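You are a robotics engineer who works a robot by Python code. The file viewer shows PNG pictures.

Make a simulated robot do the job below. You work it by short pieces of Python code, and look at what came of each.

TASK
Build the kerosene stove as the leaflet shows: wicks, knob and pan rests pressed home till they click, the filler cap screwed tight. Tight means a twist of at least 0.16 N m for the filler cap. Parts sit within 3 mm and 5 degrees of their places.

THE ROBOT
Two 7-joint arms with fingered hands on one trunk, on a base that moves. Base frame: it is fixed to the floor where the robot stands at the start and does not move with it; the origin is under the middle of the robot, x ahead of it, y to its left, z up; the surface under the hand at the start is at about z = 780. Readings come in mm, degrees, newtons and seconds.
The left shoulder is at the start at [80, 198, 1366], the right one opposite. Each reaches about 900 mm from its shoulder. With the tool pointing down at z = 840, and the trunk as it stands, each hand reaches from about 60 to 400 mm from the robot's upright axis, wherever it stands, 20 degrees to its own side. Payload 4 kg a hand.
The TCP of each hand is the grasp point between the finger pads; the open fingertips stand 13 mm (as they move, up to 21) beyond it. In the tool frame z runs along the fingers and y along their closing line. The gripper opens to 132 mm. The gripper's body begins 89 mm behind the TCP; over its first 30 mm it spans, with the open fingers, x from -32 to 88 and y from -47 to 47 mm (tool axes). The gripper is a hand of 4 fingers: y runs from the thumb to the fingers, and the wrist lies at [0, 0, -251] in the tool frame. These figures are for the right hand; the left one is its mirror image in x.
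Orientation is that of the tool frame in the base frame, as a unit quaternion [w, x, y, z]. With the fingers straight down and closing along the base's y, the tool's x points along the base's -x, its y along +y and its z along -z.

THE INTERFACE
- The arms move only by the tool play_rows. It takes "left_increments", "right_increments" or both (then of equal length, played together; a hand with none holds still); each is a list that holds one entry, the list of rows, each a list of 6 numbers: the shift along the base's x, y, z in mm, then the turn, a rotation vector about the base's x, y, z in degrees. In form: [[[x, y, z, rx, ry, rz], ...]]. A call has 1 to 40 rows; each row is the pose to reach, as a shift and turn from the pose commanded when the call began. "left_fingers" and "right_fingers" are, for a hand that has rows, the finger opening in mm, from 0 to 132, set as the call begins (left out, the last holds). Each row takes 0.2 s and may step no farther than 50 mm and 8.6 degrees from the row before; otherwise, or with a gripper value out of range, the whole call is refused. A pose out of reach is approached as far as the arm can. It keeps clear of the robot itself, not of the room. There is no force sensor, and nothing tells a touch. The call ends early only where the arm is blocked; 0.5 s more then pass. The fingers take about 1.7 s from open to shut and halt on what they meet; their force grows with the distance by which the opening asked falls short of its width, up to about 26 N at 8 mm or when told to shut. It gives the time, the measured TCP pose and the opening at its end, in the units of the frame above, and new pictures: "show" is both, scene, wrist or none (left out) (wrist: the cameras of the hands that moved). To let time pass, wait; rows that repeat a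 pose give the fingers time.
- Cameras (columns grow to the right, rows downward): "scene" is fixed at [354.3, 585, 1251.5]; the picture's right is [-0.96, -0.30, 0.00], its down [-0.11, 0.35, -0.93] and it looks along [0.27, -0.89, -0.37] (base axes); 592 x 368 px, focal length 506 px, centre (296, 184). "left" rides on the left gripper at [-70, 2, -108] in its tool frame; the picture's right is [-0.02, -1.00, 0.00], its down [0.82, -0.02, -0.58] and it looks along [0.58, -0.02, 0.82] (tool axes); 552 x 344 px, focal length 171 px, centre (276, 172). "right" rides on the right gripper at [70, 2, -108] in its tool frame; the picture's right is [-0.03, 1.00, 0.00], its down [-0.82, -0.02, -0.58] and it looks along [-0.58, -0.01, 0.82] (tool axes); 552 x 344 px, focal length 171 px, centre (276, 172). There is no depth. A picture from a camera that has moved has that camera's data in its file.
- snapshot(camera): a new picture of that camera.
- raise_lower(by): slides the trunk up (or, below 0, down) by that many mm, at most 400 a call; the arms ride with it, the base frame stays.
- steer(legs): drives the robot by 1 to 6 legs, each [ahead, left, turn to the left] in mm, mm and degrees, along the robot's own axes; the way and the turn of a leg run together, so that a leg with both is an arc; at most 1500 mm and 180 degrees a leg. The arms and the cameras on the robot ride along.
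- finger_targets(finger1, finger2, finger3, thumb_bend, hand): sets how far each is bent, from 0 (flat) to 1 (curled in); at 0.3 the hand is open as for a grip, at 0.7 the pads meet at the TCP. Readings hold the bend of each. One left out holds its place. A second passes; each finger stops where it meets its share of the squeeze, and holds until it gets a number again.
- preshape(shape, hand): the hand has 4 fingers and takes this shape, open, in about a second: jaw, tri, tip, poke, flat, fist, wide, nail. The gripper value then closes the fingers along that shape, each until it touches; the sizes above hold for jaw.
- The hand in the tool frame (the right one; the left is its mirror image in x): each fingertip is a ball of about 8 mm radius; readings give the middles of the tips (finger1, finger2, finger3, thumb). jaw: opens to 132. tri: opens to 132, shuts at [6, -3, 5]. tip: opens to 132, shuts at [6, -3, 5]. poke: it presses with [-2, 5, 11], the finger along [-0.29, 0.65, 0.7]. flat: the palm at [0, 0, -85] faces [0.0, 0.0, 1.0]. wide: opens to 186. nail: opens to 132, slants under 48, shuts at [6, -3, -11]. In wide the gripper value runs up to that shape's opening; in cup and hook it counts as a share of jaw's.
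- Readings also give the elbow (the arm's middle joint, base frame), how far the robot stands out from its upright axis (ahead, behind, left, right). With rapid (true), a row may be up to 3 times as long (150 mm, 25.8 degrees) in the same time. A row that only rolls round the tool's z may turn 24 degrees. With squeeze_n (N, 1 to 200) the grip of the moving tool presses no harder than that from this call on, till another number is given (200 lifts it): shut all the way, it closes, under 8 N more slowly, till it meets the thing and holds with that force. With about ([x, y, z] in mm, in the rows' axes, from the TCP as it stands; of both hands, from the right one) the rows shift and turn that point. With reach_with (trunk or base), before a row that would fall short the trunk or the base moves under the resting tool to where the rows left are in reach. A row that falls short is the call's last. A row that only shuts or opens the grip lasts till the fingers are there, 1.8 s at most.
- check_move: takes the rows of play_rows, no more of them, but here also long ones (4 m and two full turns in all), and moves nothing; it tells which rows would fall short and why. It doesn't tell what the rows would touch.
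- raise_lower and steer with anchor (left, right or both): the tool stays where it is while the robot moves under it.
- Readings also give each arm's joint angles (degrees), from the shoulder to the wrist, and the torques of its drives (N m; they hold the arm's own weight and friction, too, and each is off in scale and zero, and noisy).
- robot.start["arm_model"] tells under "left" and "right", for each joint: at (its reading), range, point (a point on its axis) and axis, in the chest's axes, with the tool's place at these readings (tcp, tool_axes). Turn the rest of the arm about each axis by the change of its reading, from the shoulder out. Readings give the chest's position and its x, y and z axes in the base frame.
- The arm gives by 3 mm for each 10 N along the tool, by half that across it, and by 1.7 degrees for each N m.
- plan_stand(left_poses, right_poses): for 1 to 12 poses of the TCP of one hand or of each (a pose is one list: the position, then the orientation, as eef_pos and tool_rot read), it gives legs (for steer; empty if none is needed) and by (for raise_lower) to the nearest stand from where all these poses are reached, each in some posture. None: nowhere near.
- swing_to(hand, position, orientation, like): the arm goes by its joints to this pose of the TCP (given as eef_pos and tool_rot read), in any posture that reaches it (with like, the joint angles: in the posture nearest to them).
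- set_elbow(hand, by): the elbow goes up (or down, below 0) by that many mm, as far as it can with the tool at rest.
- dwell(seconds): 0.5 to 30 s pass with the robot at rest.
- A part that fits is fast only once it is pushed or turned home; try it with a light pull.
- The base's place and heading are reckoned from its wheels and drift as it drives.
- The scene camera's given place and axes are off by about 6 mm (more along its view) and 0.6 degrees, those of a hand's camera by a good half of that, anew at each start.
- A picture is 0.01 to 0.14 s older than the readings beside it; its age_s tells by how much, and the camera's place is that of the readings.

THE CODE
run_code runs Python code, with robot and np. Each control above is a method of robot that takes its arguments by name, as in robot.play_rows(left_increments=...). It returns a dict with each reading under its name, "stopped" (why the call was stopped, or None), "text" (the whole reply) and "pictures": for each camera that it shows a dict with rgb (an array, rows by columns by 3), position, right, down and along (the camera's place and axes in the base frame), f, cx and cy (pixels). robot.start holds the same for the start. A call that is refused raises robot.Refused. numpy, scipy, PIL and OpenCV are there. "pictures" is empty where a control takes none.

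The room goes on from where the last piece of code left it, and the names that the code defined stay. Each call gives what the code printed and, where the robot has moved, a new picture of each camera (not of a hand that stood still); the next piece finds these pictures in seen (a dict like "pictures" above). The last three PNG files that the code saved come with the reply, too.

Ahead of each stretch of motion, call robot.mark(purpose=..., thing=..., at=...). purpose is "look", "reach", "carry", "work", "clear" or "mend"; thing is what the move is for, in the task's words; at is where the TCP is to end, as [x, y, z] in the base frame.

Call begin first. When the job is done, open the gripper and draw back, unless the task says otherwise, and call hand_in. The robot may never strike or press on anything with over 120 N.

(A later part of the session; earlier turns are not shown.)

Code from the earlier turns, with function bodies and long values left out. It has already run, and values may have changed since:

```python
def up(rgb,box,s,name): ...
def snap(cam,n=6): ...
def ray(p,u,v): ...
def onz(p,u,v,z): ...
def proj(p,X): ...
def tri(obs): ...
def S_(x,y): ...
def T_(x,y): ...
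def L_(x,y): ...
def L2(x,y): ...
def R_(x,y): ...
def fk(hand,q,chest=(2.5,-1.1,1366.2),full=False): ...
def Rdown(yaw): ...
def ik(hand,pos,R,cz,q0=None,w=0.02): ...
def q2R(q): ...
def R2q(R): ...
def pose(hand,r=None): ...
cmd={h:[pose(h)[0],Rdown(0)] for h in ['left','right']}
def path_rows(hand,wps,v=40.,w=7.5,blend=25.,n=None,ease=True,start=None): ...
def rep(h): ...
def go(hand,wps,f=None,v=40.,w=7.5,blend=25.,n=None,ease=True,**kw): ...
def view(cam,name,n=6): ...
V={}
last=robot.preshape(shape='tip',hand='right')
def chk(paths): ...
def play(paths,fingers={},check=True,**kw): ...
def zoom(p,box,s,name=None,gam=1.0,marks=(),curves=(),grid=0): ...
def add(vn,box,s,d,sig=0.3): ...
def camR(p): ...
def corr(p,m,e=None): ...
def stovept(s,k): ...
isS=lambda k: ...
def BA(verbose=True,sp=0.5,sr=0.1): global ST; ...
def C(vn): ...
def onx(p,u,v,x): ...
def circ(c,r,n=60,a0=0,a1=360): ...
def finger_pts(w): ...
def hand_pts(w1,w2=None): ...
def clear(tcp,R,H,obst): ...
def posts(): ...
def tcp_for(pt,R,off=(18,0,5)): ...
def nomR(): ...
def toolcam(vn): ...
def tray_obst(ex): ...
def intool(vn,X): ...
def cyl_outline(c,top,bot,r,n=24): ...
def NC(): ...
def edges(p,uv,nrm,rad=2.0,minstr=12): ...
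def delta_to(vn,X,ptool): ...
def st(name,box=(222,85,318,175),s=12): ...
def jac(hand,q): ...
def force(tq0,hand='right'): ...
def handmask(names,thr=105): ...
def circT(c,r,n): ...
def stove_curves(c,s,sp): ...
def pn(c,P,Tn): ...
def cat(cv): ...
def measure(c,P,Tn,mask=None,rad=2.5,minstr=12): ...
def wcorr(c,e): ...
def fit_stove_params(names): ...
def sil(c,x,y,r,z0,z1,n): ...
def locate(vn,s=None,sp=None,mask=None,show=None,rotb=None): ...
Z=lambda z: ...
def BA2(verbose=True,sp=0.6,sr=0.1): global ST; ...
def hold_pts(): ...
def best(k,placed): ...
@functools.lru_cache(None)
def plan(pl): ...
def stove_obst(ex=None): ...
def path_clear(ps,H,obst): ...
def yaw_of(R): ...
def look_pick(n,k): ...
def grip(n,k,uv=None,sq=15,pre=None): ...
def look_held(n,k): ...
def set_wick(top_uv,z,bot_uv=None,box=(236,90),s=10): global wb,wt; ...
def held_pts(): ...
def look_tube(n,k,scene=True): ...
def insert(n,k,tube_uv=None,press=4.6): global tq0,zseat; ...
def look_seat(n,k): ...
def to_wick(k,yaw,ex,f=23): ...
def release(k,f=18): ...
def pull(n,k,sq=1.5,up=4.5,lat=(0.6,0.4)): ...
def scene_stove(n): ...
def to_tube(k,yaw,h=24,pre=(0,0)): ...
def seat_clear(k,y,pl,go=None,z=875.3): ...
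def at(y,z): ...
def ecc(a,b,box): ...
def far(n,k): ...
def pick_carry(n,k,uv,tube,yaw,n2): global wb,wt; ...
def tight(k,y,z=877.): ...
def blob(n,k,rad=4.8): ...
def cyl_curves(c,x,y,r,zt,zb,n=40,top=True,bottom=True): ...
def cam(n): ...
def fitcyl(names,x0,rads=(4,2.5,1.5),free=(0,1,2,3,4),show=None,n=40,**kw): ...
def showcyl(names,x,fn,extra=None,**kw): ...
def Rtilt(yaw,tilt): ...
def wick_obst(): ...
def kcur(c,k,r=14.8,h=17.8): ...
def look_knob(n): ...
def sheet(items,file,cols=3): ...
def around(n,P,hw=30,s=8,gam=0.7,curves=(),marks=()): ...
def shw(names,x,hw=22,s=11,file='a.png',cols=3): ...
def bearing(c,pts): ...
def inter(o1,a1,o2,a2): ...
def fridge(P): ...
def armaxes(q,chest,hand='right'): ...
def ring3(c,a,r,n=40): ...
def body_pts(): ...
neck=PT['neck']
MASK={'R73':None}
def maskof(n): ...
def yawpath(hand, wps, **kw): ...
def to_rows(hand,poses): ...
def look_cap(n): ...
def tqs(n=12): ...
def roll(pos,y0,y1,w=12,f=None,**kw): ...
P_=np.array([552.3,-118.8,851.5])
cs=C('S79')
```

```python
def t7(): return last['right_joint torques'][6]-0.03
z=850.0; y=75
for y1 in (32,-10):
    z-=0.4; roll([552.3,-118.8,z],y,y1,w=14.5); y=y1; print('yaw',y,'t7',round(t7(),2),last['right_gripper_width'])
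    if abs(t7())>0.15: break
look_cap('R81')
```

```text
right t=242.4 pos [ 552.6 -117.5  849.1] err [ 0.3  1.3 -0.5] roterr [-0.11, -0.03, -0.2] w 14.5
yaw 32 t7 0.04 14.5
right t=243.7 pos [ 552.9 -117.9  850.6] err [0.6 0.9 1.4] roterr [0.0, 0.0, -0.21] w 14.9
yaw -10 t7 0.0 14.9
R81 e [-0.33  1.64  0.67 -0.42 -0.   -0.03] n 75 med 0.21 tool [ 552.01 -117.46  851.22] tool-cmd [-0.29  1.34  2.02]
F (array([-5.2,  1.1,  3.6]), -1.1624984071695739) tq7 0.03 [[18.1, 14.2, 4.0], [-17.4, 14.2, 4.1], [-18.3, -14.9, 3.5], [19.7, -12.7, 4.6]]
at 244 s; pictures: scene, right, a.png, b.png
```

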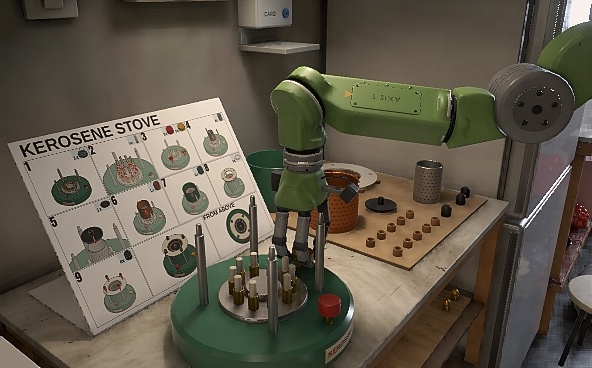

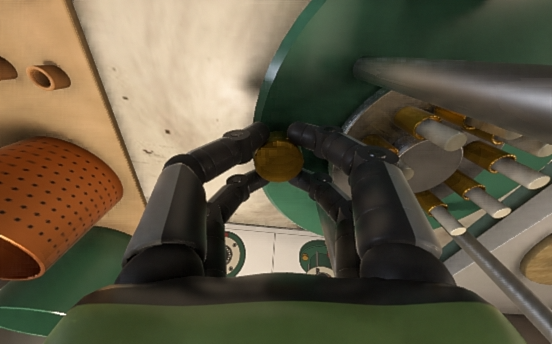

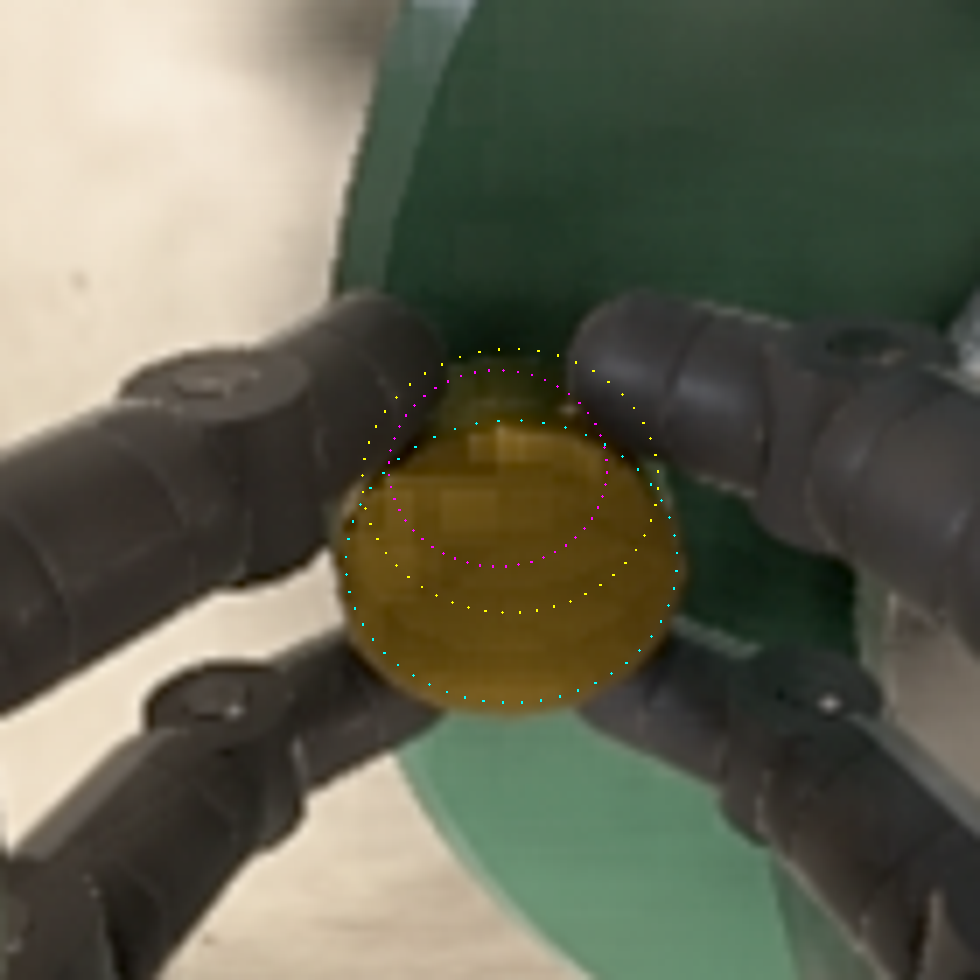

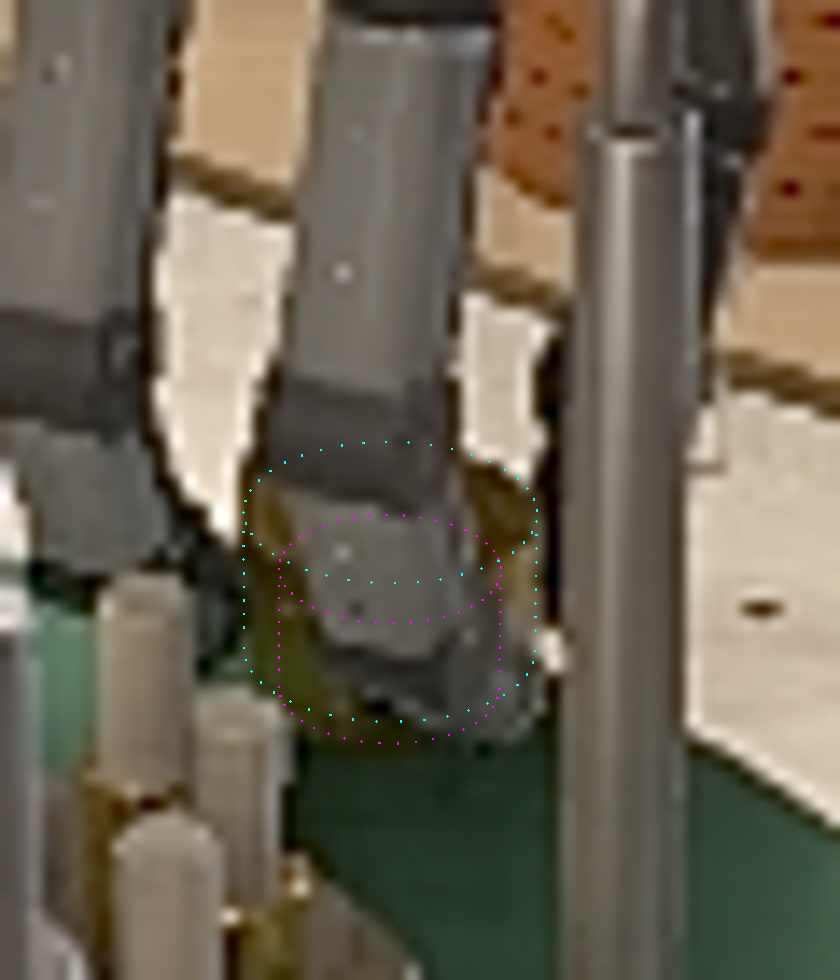

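```python
def regrip(z,n):
    P_=np.array([552.3,-118.8,z])
    go('right',[(P_,None)],f=32,n=1)
    if last['right_gripper_width']<23: go('right',[(P_,None)],n=1)
    roll(P_,yaw_of(cmd['right'][1]),160,w=22)
    view('right','R%d'%n); view('scene','S%d'%n)
    go('right',[(P_,None)],f=0,n=1,squeeze_n=8)
regrip(849.5,82)
z=849.0; y=160
for y1 in (118,75,32,-10):
    z-=0.4; roll([552.3,-118.8,z],y,y1,w=14.5); y=y1; print('yaw',y,'t7',round(t7(),2),last['right_gripper_width'])
    if y==75: view('right','R83'); view('scene','S83')
    if abs(t7())>0.15: break
look_cap('R84')
cs=C('S79'); sheet([zoom(V[n],(285,235,325,280),11,None,gam=0.7,curves=[proj(cs,cat(cyl_curves(cs,neck[0],neck[1],17,855.5,837.5))[0])]) for n in ['S79','S82','S77','S80','S83'] if n in V],'c.png',3)
```

```text
right t=245.6 pos [ 553.  -118.6  848.8] err [ 0.7  0.2 -0.7] roterr [-0.12, -0.1, 0.02] w 33.4
right t=247.6 pos [ 553.7 -118.1  850.7] err [1.4 0.7 1.2] roterr [0.04, 0.23, -0.04] w 33.4
right t=248.9 pos [ 552.5 -118.1  848.8] err [ 0.2  0.7 -0.7] roterr [0.04, 0.23, -0.28] w 15.9
right t=250.0 pos [ 553.  -117.3  849. ] err [0.7 1.5 0.4] roterr [-0.1, 0.06, -0.16] w 15.2
yaw 118 t7 -0.01 15.2
right t=251.2 pos [ 552.  -118.4  849.3] err [-0.3  0.4  1.1] roterr [0.16, -0.02, -0.11] w 14.6
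yaw 75 t7 0.04 14.6
right t=252.3 pos [ 552.5 -118.8  847.6] err [ 0.2  0.  -0.2] roterr [0.08, 0.14, -0.2] w 14.4
yaw 32 t7 0.08 14.4
right t=253.4 pos [ 551.8 -117.4  846.3] err [-0.5  1.4 -1.1] roterr [-0.1, 0.12, -0.44] w 14.6
yaw -10 t7 0.02 14.6
R84 e [ 0.48  0.4   0.79 -0.01 -0.02 -0.1 ] n 62 med 0.16 tool [ 551.25 -117.42  848.58] tool-cmd [-1.05  1.38  1.18]
F (array([-4.6,  0.6,  5. ]), 0.7176199644579404) tq7 0.05 [[17.8, 14.2, 4.0], [-17.8, 15.2, 3.7], [-18.3, -13.9, 5.2], [19.0, -12.2, 5.2]]
at 253 s; pictures: scene, a.png, b.png, c.png
```

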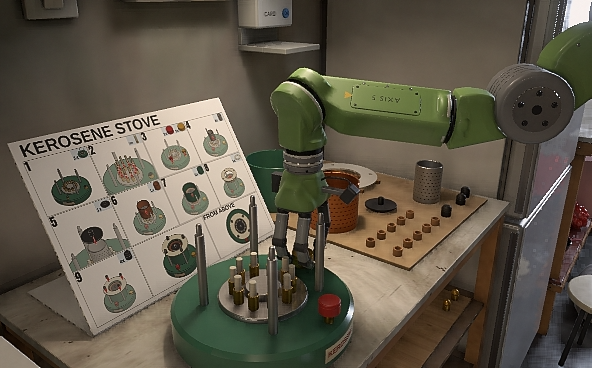

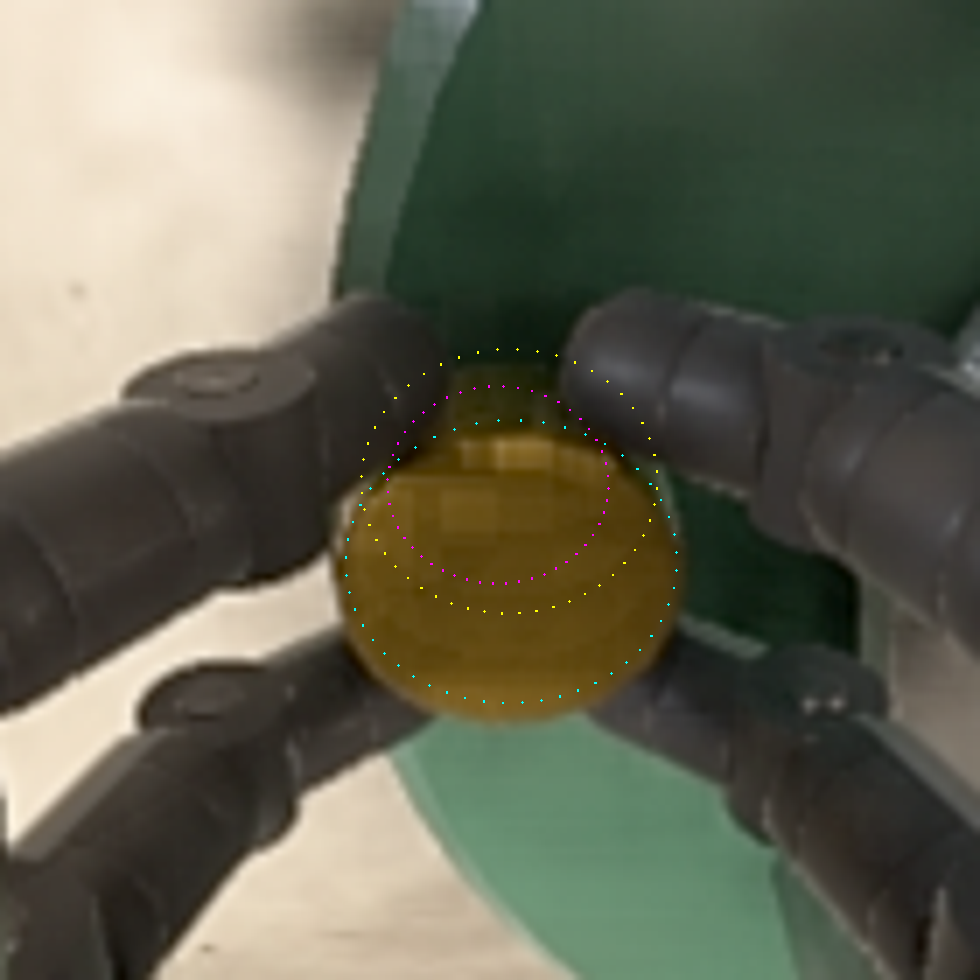

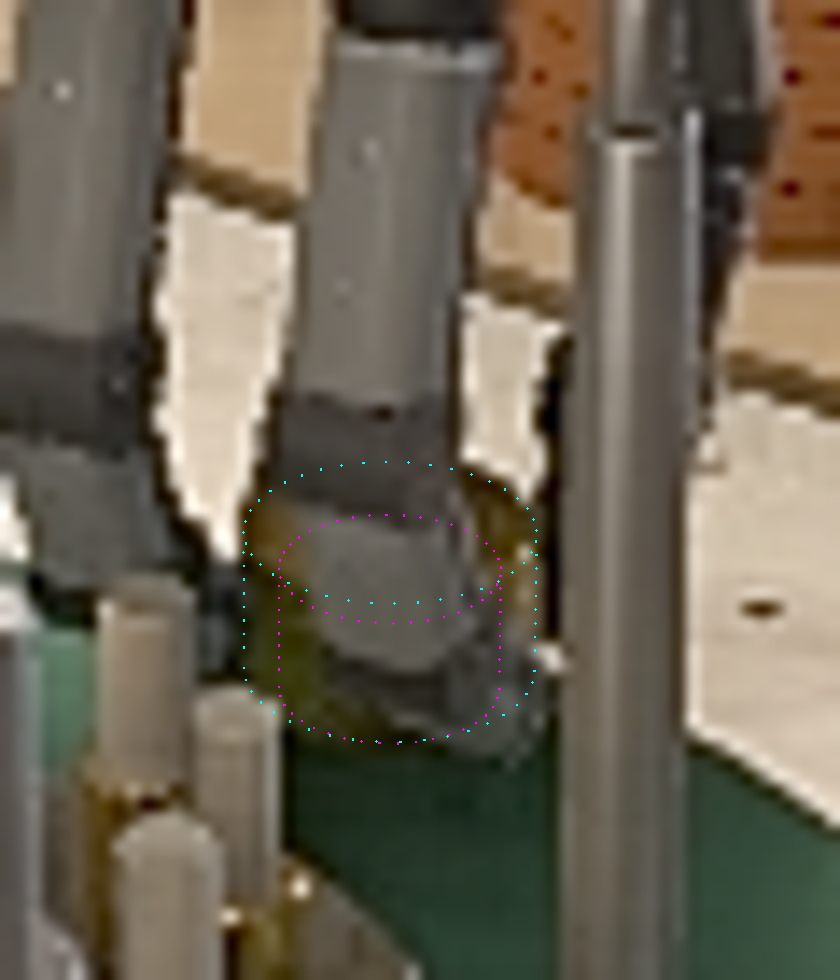

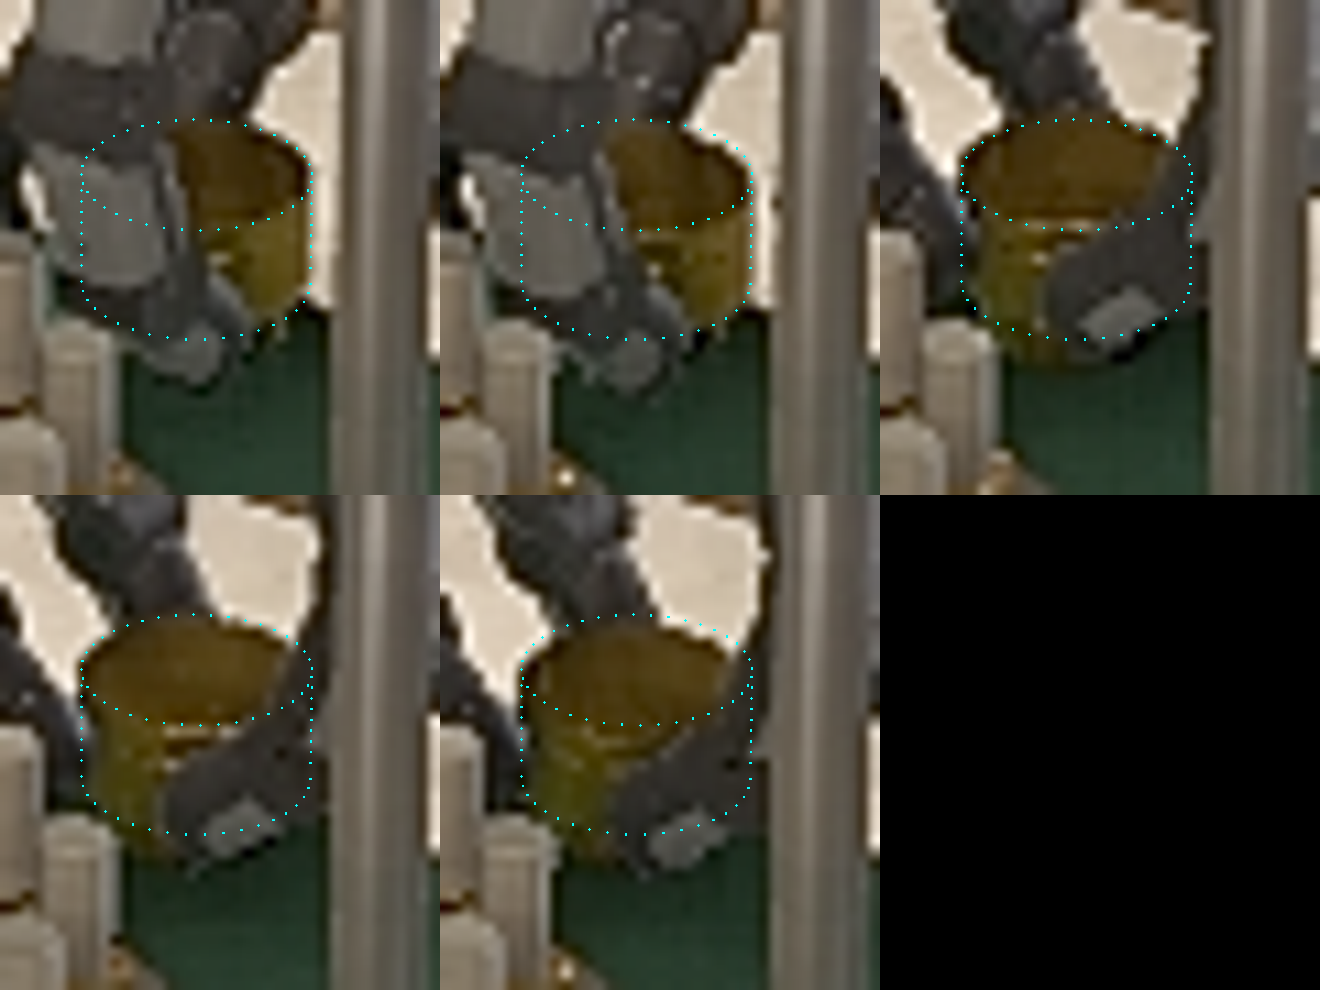

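```python
regrip(848.5,85)
z=848.2; y=160
for y1 in (118,75,32,-10):
    z-=0.35; roll([552.3,-118.6,z],y,y1,w=14.5); y=y1; print('yaw',y,'t7',round(t7(),2),last['right_gripper_width'])
    if y==75: view('right','R86'); view('scene','S86')
    if abs(t7())>0.15: break
look_cap('R87')
cs=C('S79'); sheet([zoom(V[n],(285,235,325,280),11,None,gam=0.7,curves=[proj(cs,cat(cyl_curves(cs,neck[0],neck[1],17,855.5,837.5))[0])]) for n in ['S79','S82','S85','S80','S83','S86'] if n in V],'c.png',3)
```

```text
right t=254.0 pos [ 552.2 -118.7  846.9] err [-0.1  0.1 -1.6] roterr [0.01, 0.11, -0.21] w 16.5
right t=254.5 pos [ 552.7 -118.6  847.9] err [ 0.4  0.2 -0.6] roterr [0.01, 0.11, -0.21] w 32.8
right t=256.6 pos [ 553.8 -118.7  848.4] err [ 1.5  0.1 -0.1] roterr [-0.21, 0.15, 0.3] w 32.7
right t=257.9 pos [ 553.6 -118.9  848.3] err [ 1.3 -0.1 -0.2] roterr [-0.09, 0.13, 0.08] w 17.2
right t=259.1 pos [ 551.9 -119.2  848.5] err [-0.4 -0.6  0.7] roterr [-0.04, 0.16, -0.01] w 16.9
yaw 118 t7 0.07 16.9
right t=260.1 pos [ 552.4 -118.4  847. ] err [ 0.1  0.2 -0.5] roterr [-0.07, 0.09, -0.27] w 15.2
yaw 75 t7 0.1 15.2
right t=261.1 pos [ 550.5 -118.8  847.6] err [-1.8 -0.2  0.5] roterr [-0.06, 0.22, -0.06] w 15.1
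yaw 32 t7 0.03 15.1
right t=262.1 pos [ 552.  -118.5  846.2] err [-0.3  0.1 -0.6] roterr [0.13, 0.22, -0.1] w 14.8
yaw -10 t7 0.05 14.8
R87 e [ 0.01  2.03  0.75 -0.05  0.05 -0.09] n 64 med 0.2 tool [ 551.15 -116.76  847.99] tool-cmd [-1.15  1.84  1.19]
F (array([-3.4, -0.2,  2.9]), -0.1700879269575705) tq7 0.08 [[18.9, 11.7, 4.2], [-17.7, 15.4, 4.0], [-17.3, -15.5, 4.4], [18.8, -13.5, 3.5]]
at 262 s; pictures: scene, a.png, b.png, c.png
```

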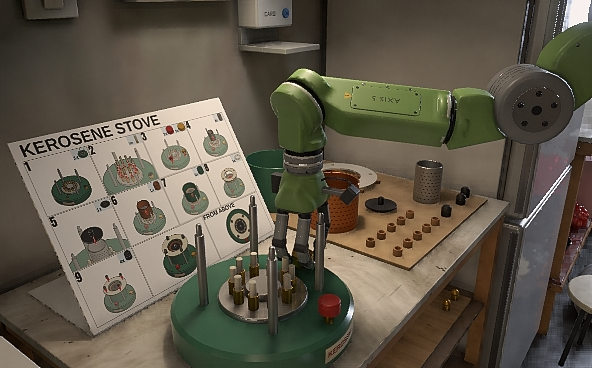

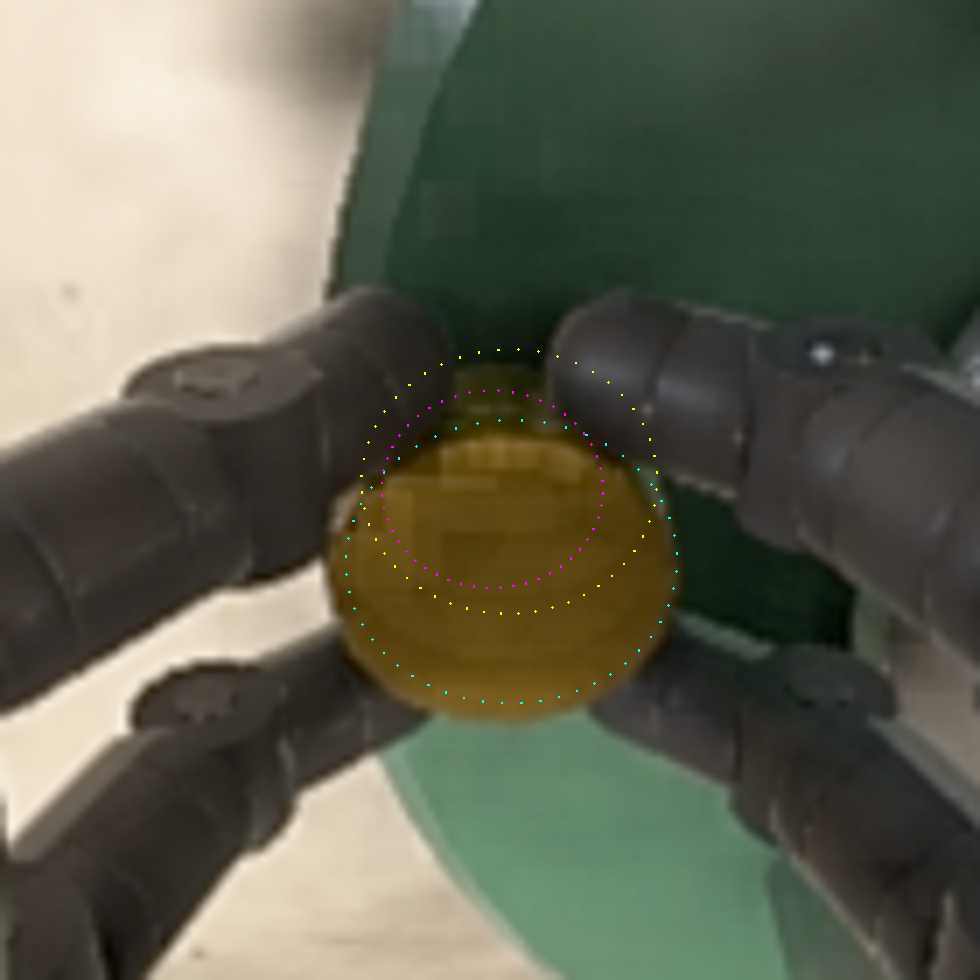

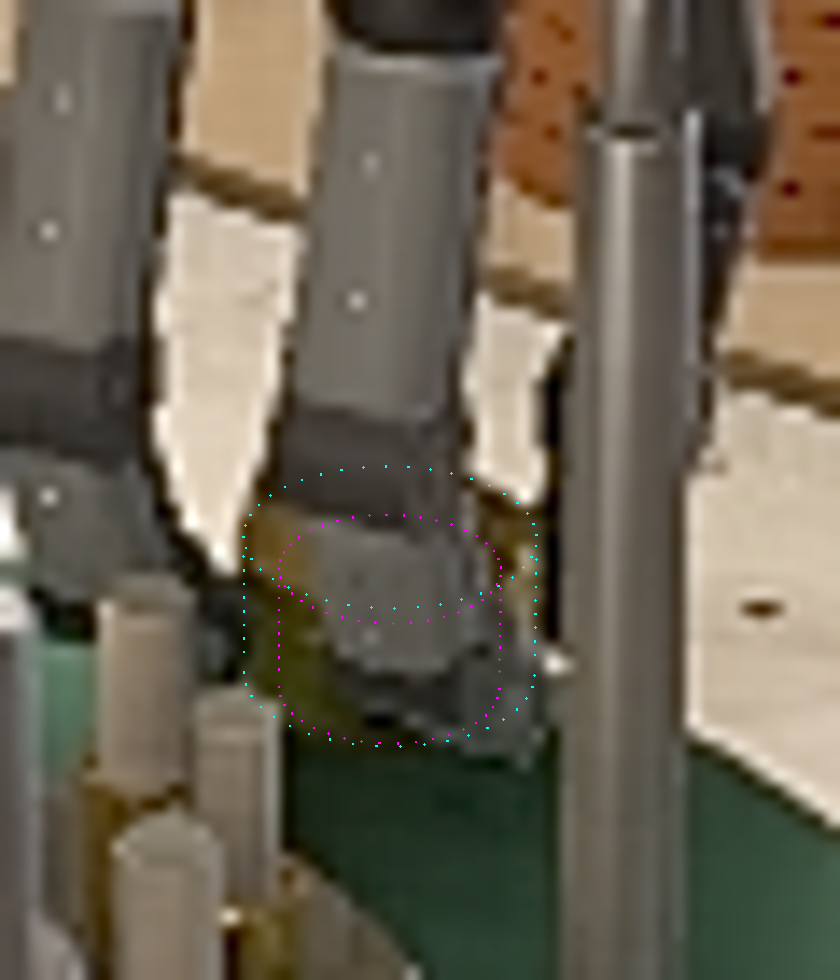

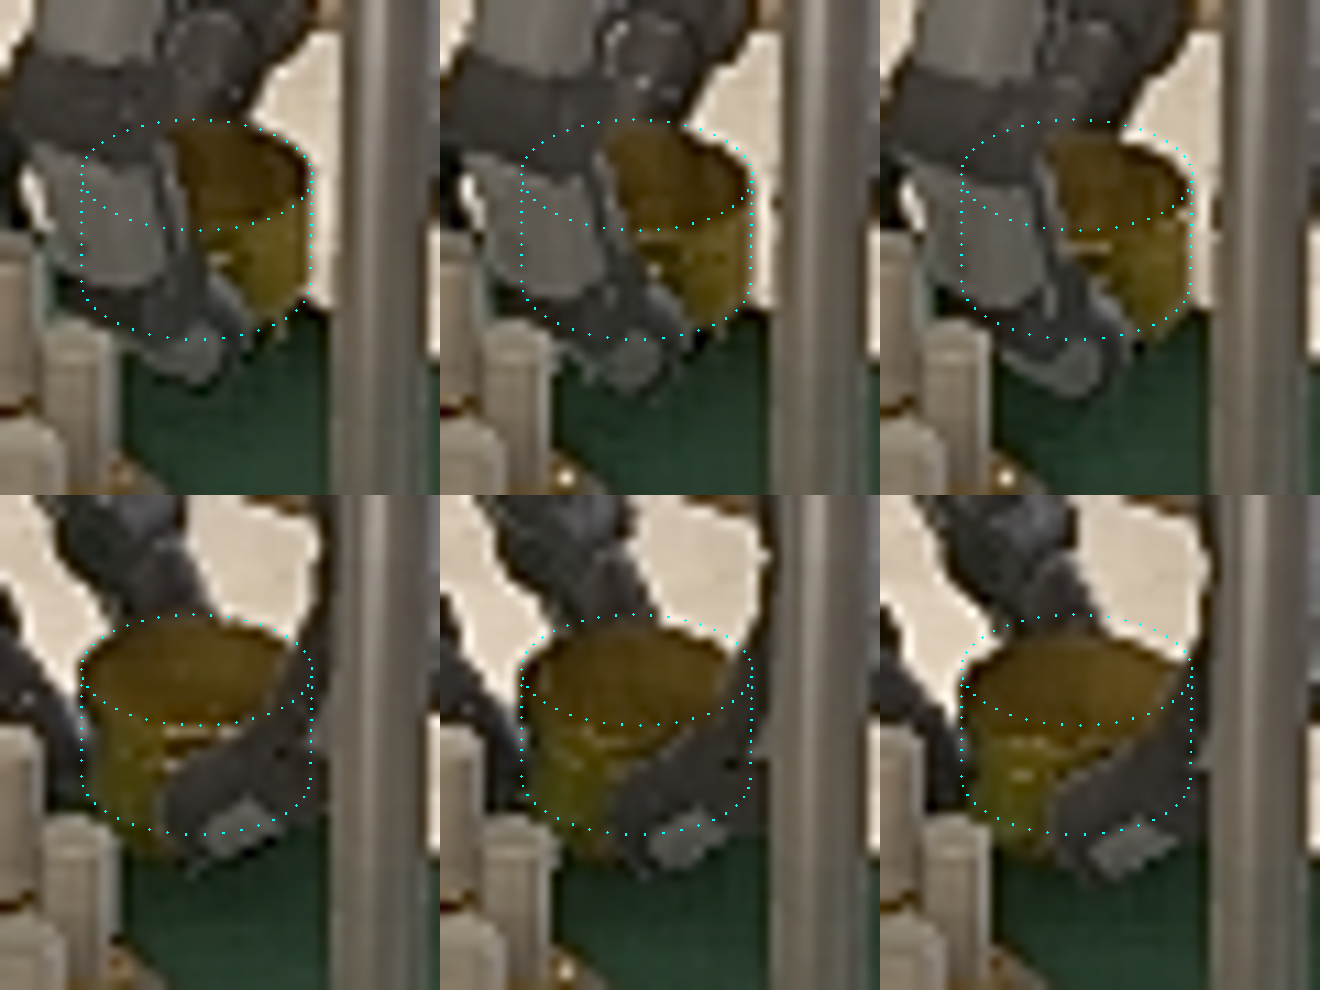

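```python
def regrip(z,n,sq=8):
    P_=np.array([552.3,-118.8,z])
    go('right',[(cmd['right'][0],None)],f=32,n=1)
    if last['right_gripper_width']<23: go('right',[(cmd['right'][0],None)],n=1)
    roll(P_,yaw_of(cmd['right'][1]),160,w=22)
    view('right','R%d'%n); view('scene','S%d'%n)
    go('right',[(P_,None)],f=0,n=1,squeeze_n=sq)
regrip(848.0,88,10)
z=847.8; y=160
for y1 in (132,104,75,46,18,-10):
    z-=0.22; roll([552.3,-118.8,z],y,y1,w=14.5); y=y1; print('yaw',y,'t7',round(t7(),2),last['right_gripper_width'])
    if y==75: view('right','R89'); view('scene','S89')
    if abs(t7())>0.15: break
look_cap('R90')
cs=C('S79'); sheet([zoom(V[n],(285,235,325,280),11,None,gam=0.7,curves=[proj(cs,cat(cyl_curves(cs,neck[0],neck[1],17,855.5,837.5))[0])]) for n in ['S82','S85','S88','S83','S86','S89'] if n in V],'c.png',3)
```

```text
right t=263.5 pos [ 553.3 -118.2  846.3] err [ 1.   0.4 -0.5] roterr [0.02, 0.23, 0.36] w 34.5
right t=265.8 pos [ 552.5 -118.2  848.4] err [0.2 0.6 0.4] roterr [-0.02, -0.11, -0.04] w 34.5
right t=267.5 pos [ 552.8 -118.8  847.6] err [ 0.5 -0.  -0.4] roterr [-0.11, 0.02, -0.04] w 14.9
right t=268.4 pos [ 553.  -118.9  847.3] err [ 0.7 -0.1 -0.3] roterr [-0.15, -0.06, 0.2] w 15.7
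yaw 132 t7 0.15 15.7
right t=269.2 pos [ 552.6 -118.6  846.5] err [ 0.3  0.2 -0.9] roterr [-0.18, 0.14, 0.22] w 14.4
yaw 104 t7 0.37 14.4
R90 e [ 0.26  0.6   0.33 -0.25 -0.03 -0.01] n 42 med 0.13 tool [ 553.24 -118.74  847.2 ] tool-cmd [ 0.94  0.06 -0.16]
F (array([ 1.2, -1.4, -0.3]), 0.699588190344288) tq7 0.4 [[17.6, 11.8, 4.3], [-18.5, 14.9, 4.1], [-18.7, -13.1, 4.8], [19.2, -11.4, 3.8]]
at 269 s; pictures: scene, right, a.png, b.png, c.png
```

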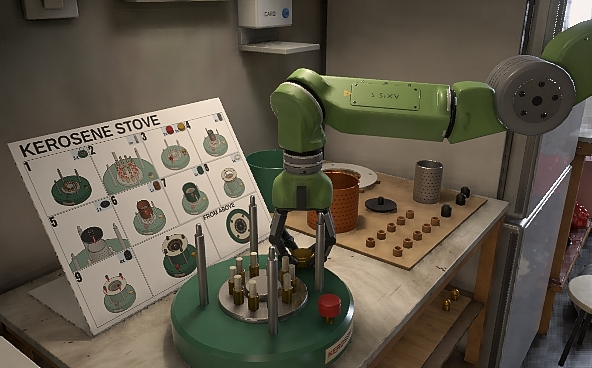

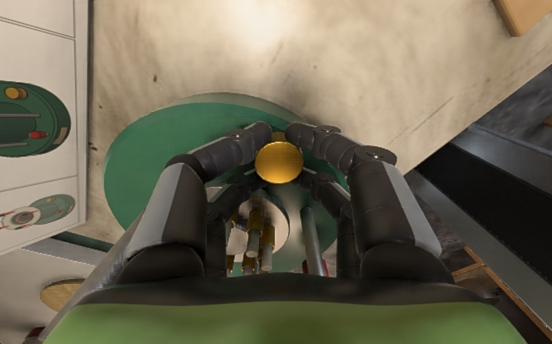

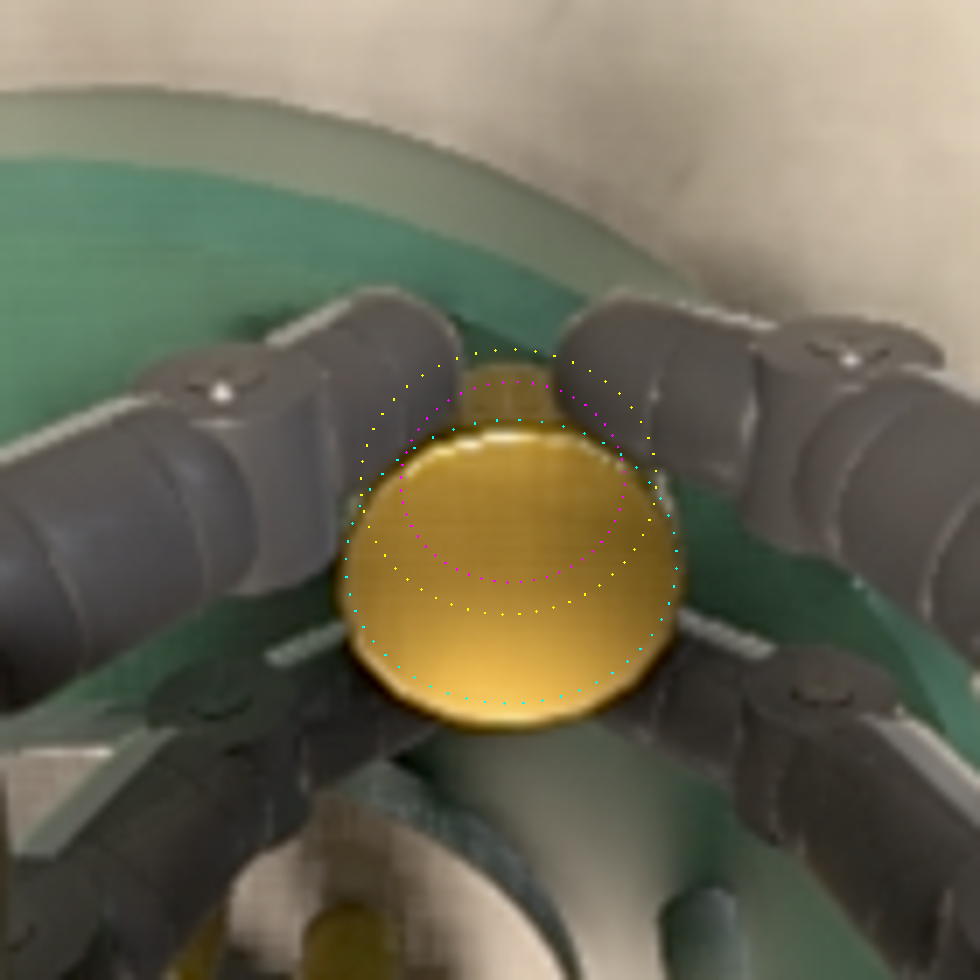

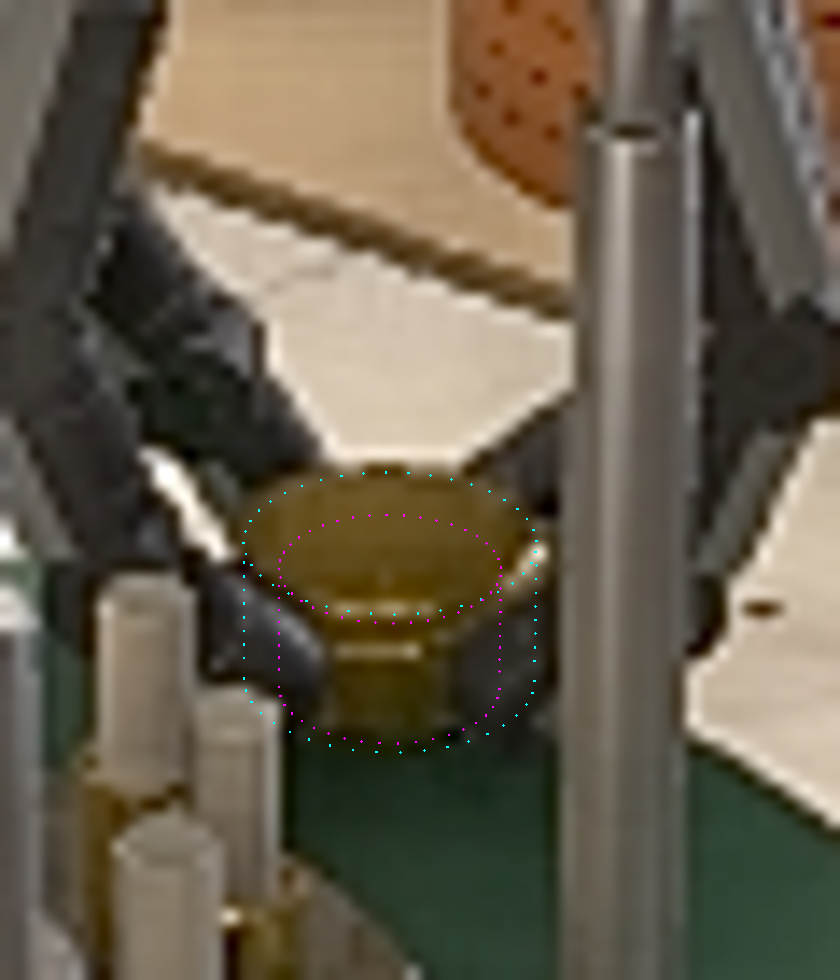

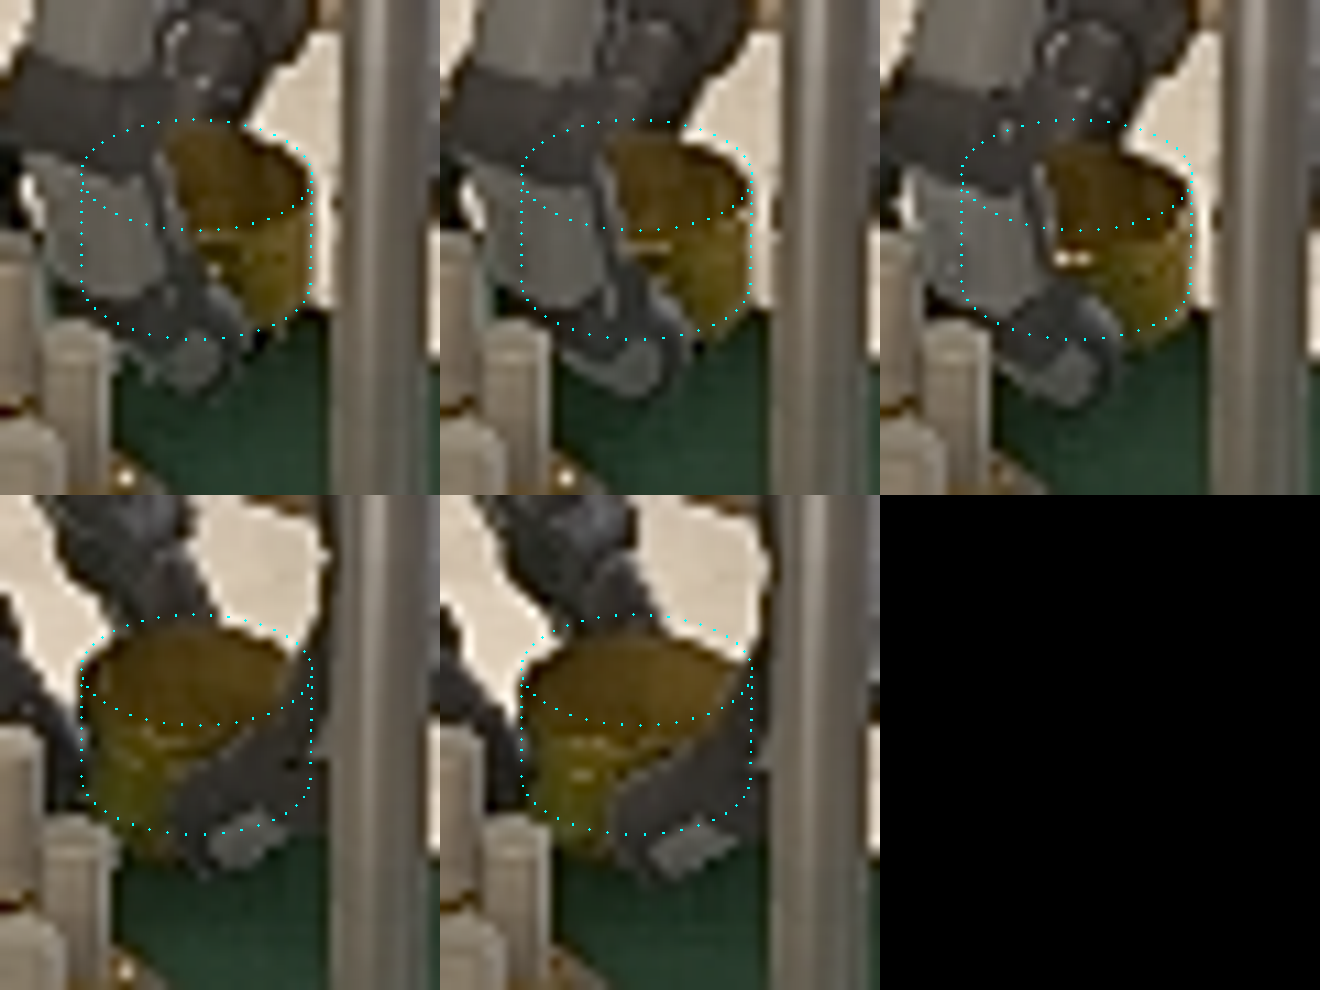

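```python
MASK['S73']=None
xg=fitcyl(['R73','R3','R6','R7','S73','R64','R60'],[380,-566,30.6,876.5,788.5],free=(0,1,2,3),show='a.png')
c=cam('R73')
zoom(V['R73'],(186,0,396,100),6,'b.png',gam=0.7,curves=[proj(c,circ([xg[0],xg[1],xg[3]],xg[2],80)),(proj(c,circ([xg[0],xg[1],xg[3]],xg[2]-2,80)),(255,255,0))])
ctr=np.array([581.6,-12.2])
sheet([around(n,[*ctr,845],45,7,curves=[proj(cam(n),circ([*ctr,848],26,60)),(proj(cam(n),circ([*ctr,839],26,60)),(255,255,0))]) for n in ['R61','R62','R75','R76']],'c.png',2)
```

```text
fit [ 380.9 -566.3   29.7  876.1  788.5] med px 0.47 [32, 44, 54, 26, 73, 36, 34]
at 269 s; pictures: a.png, b.png, c.png
```

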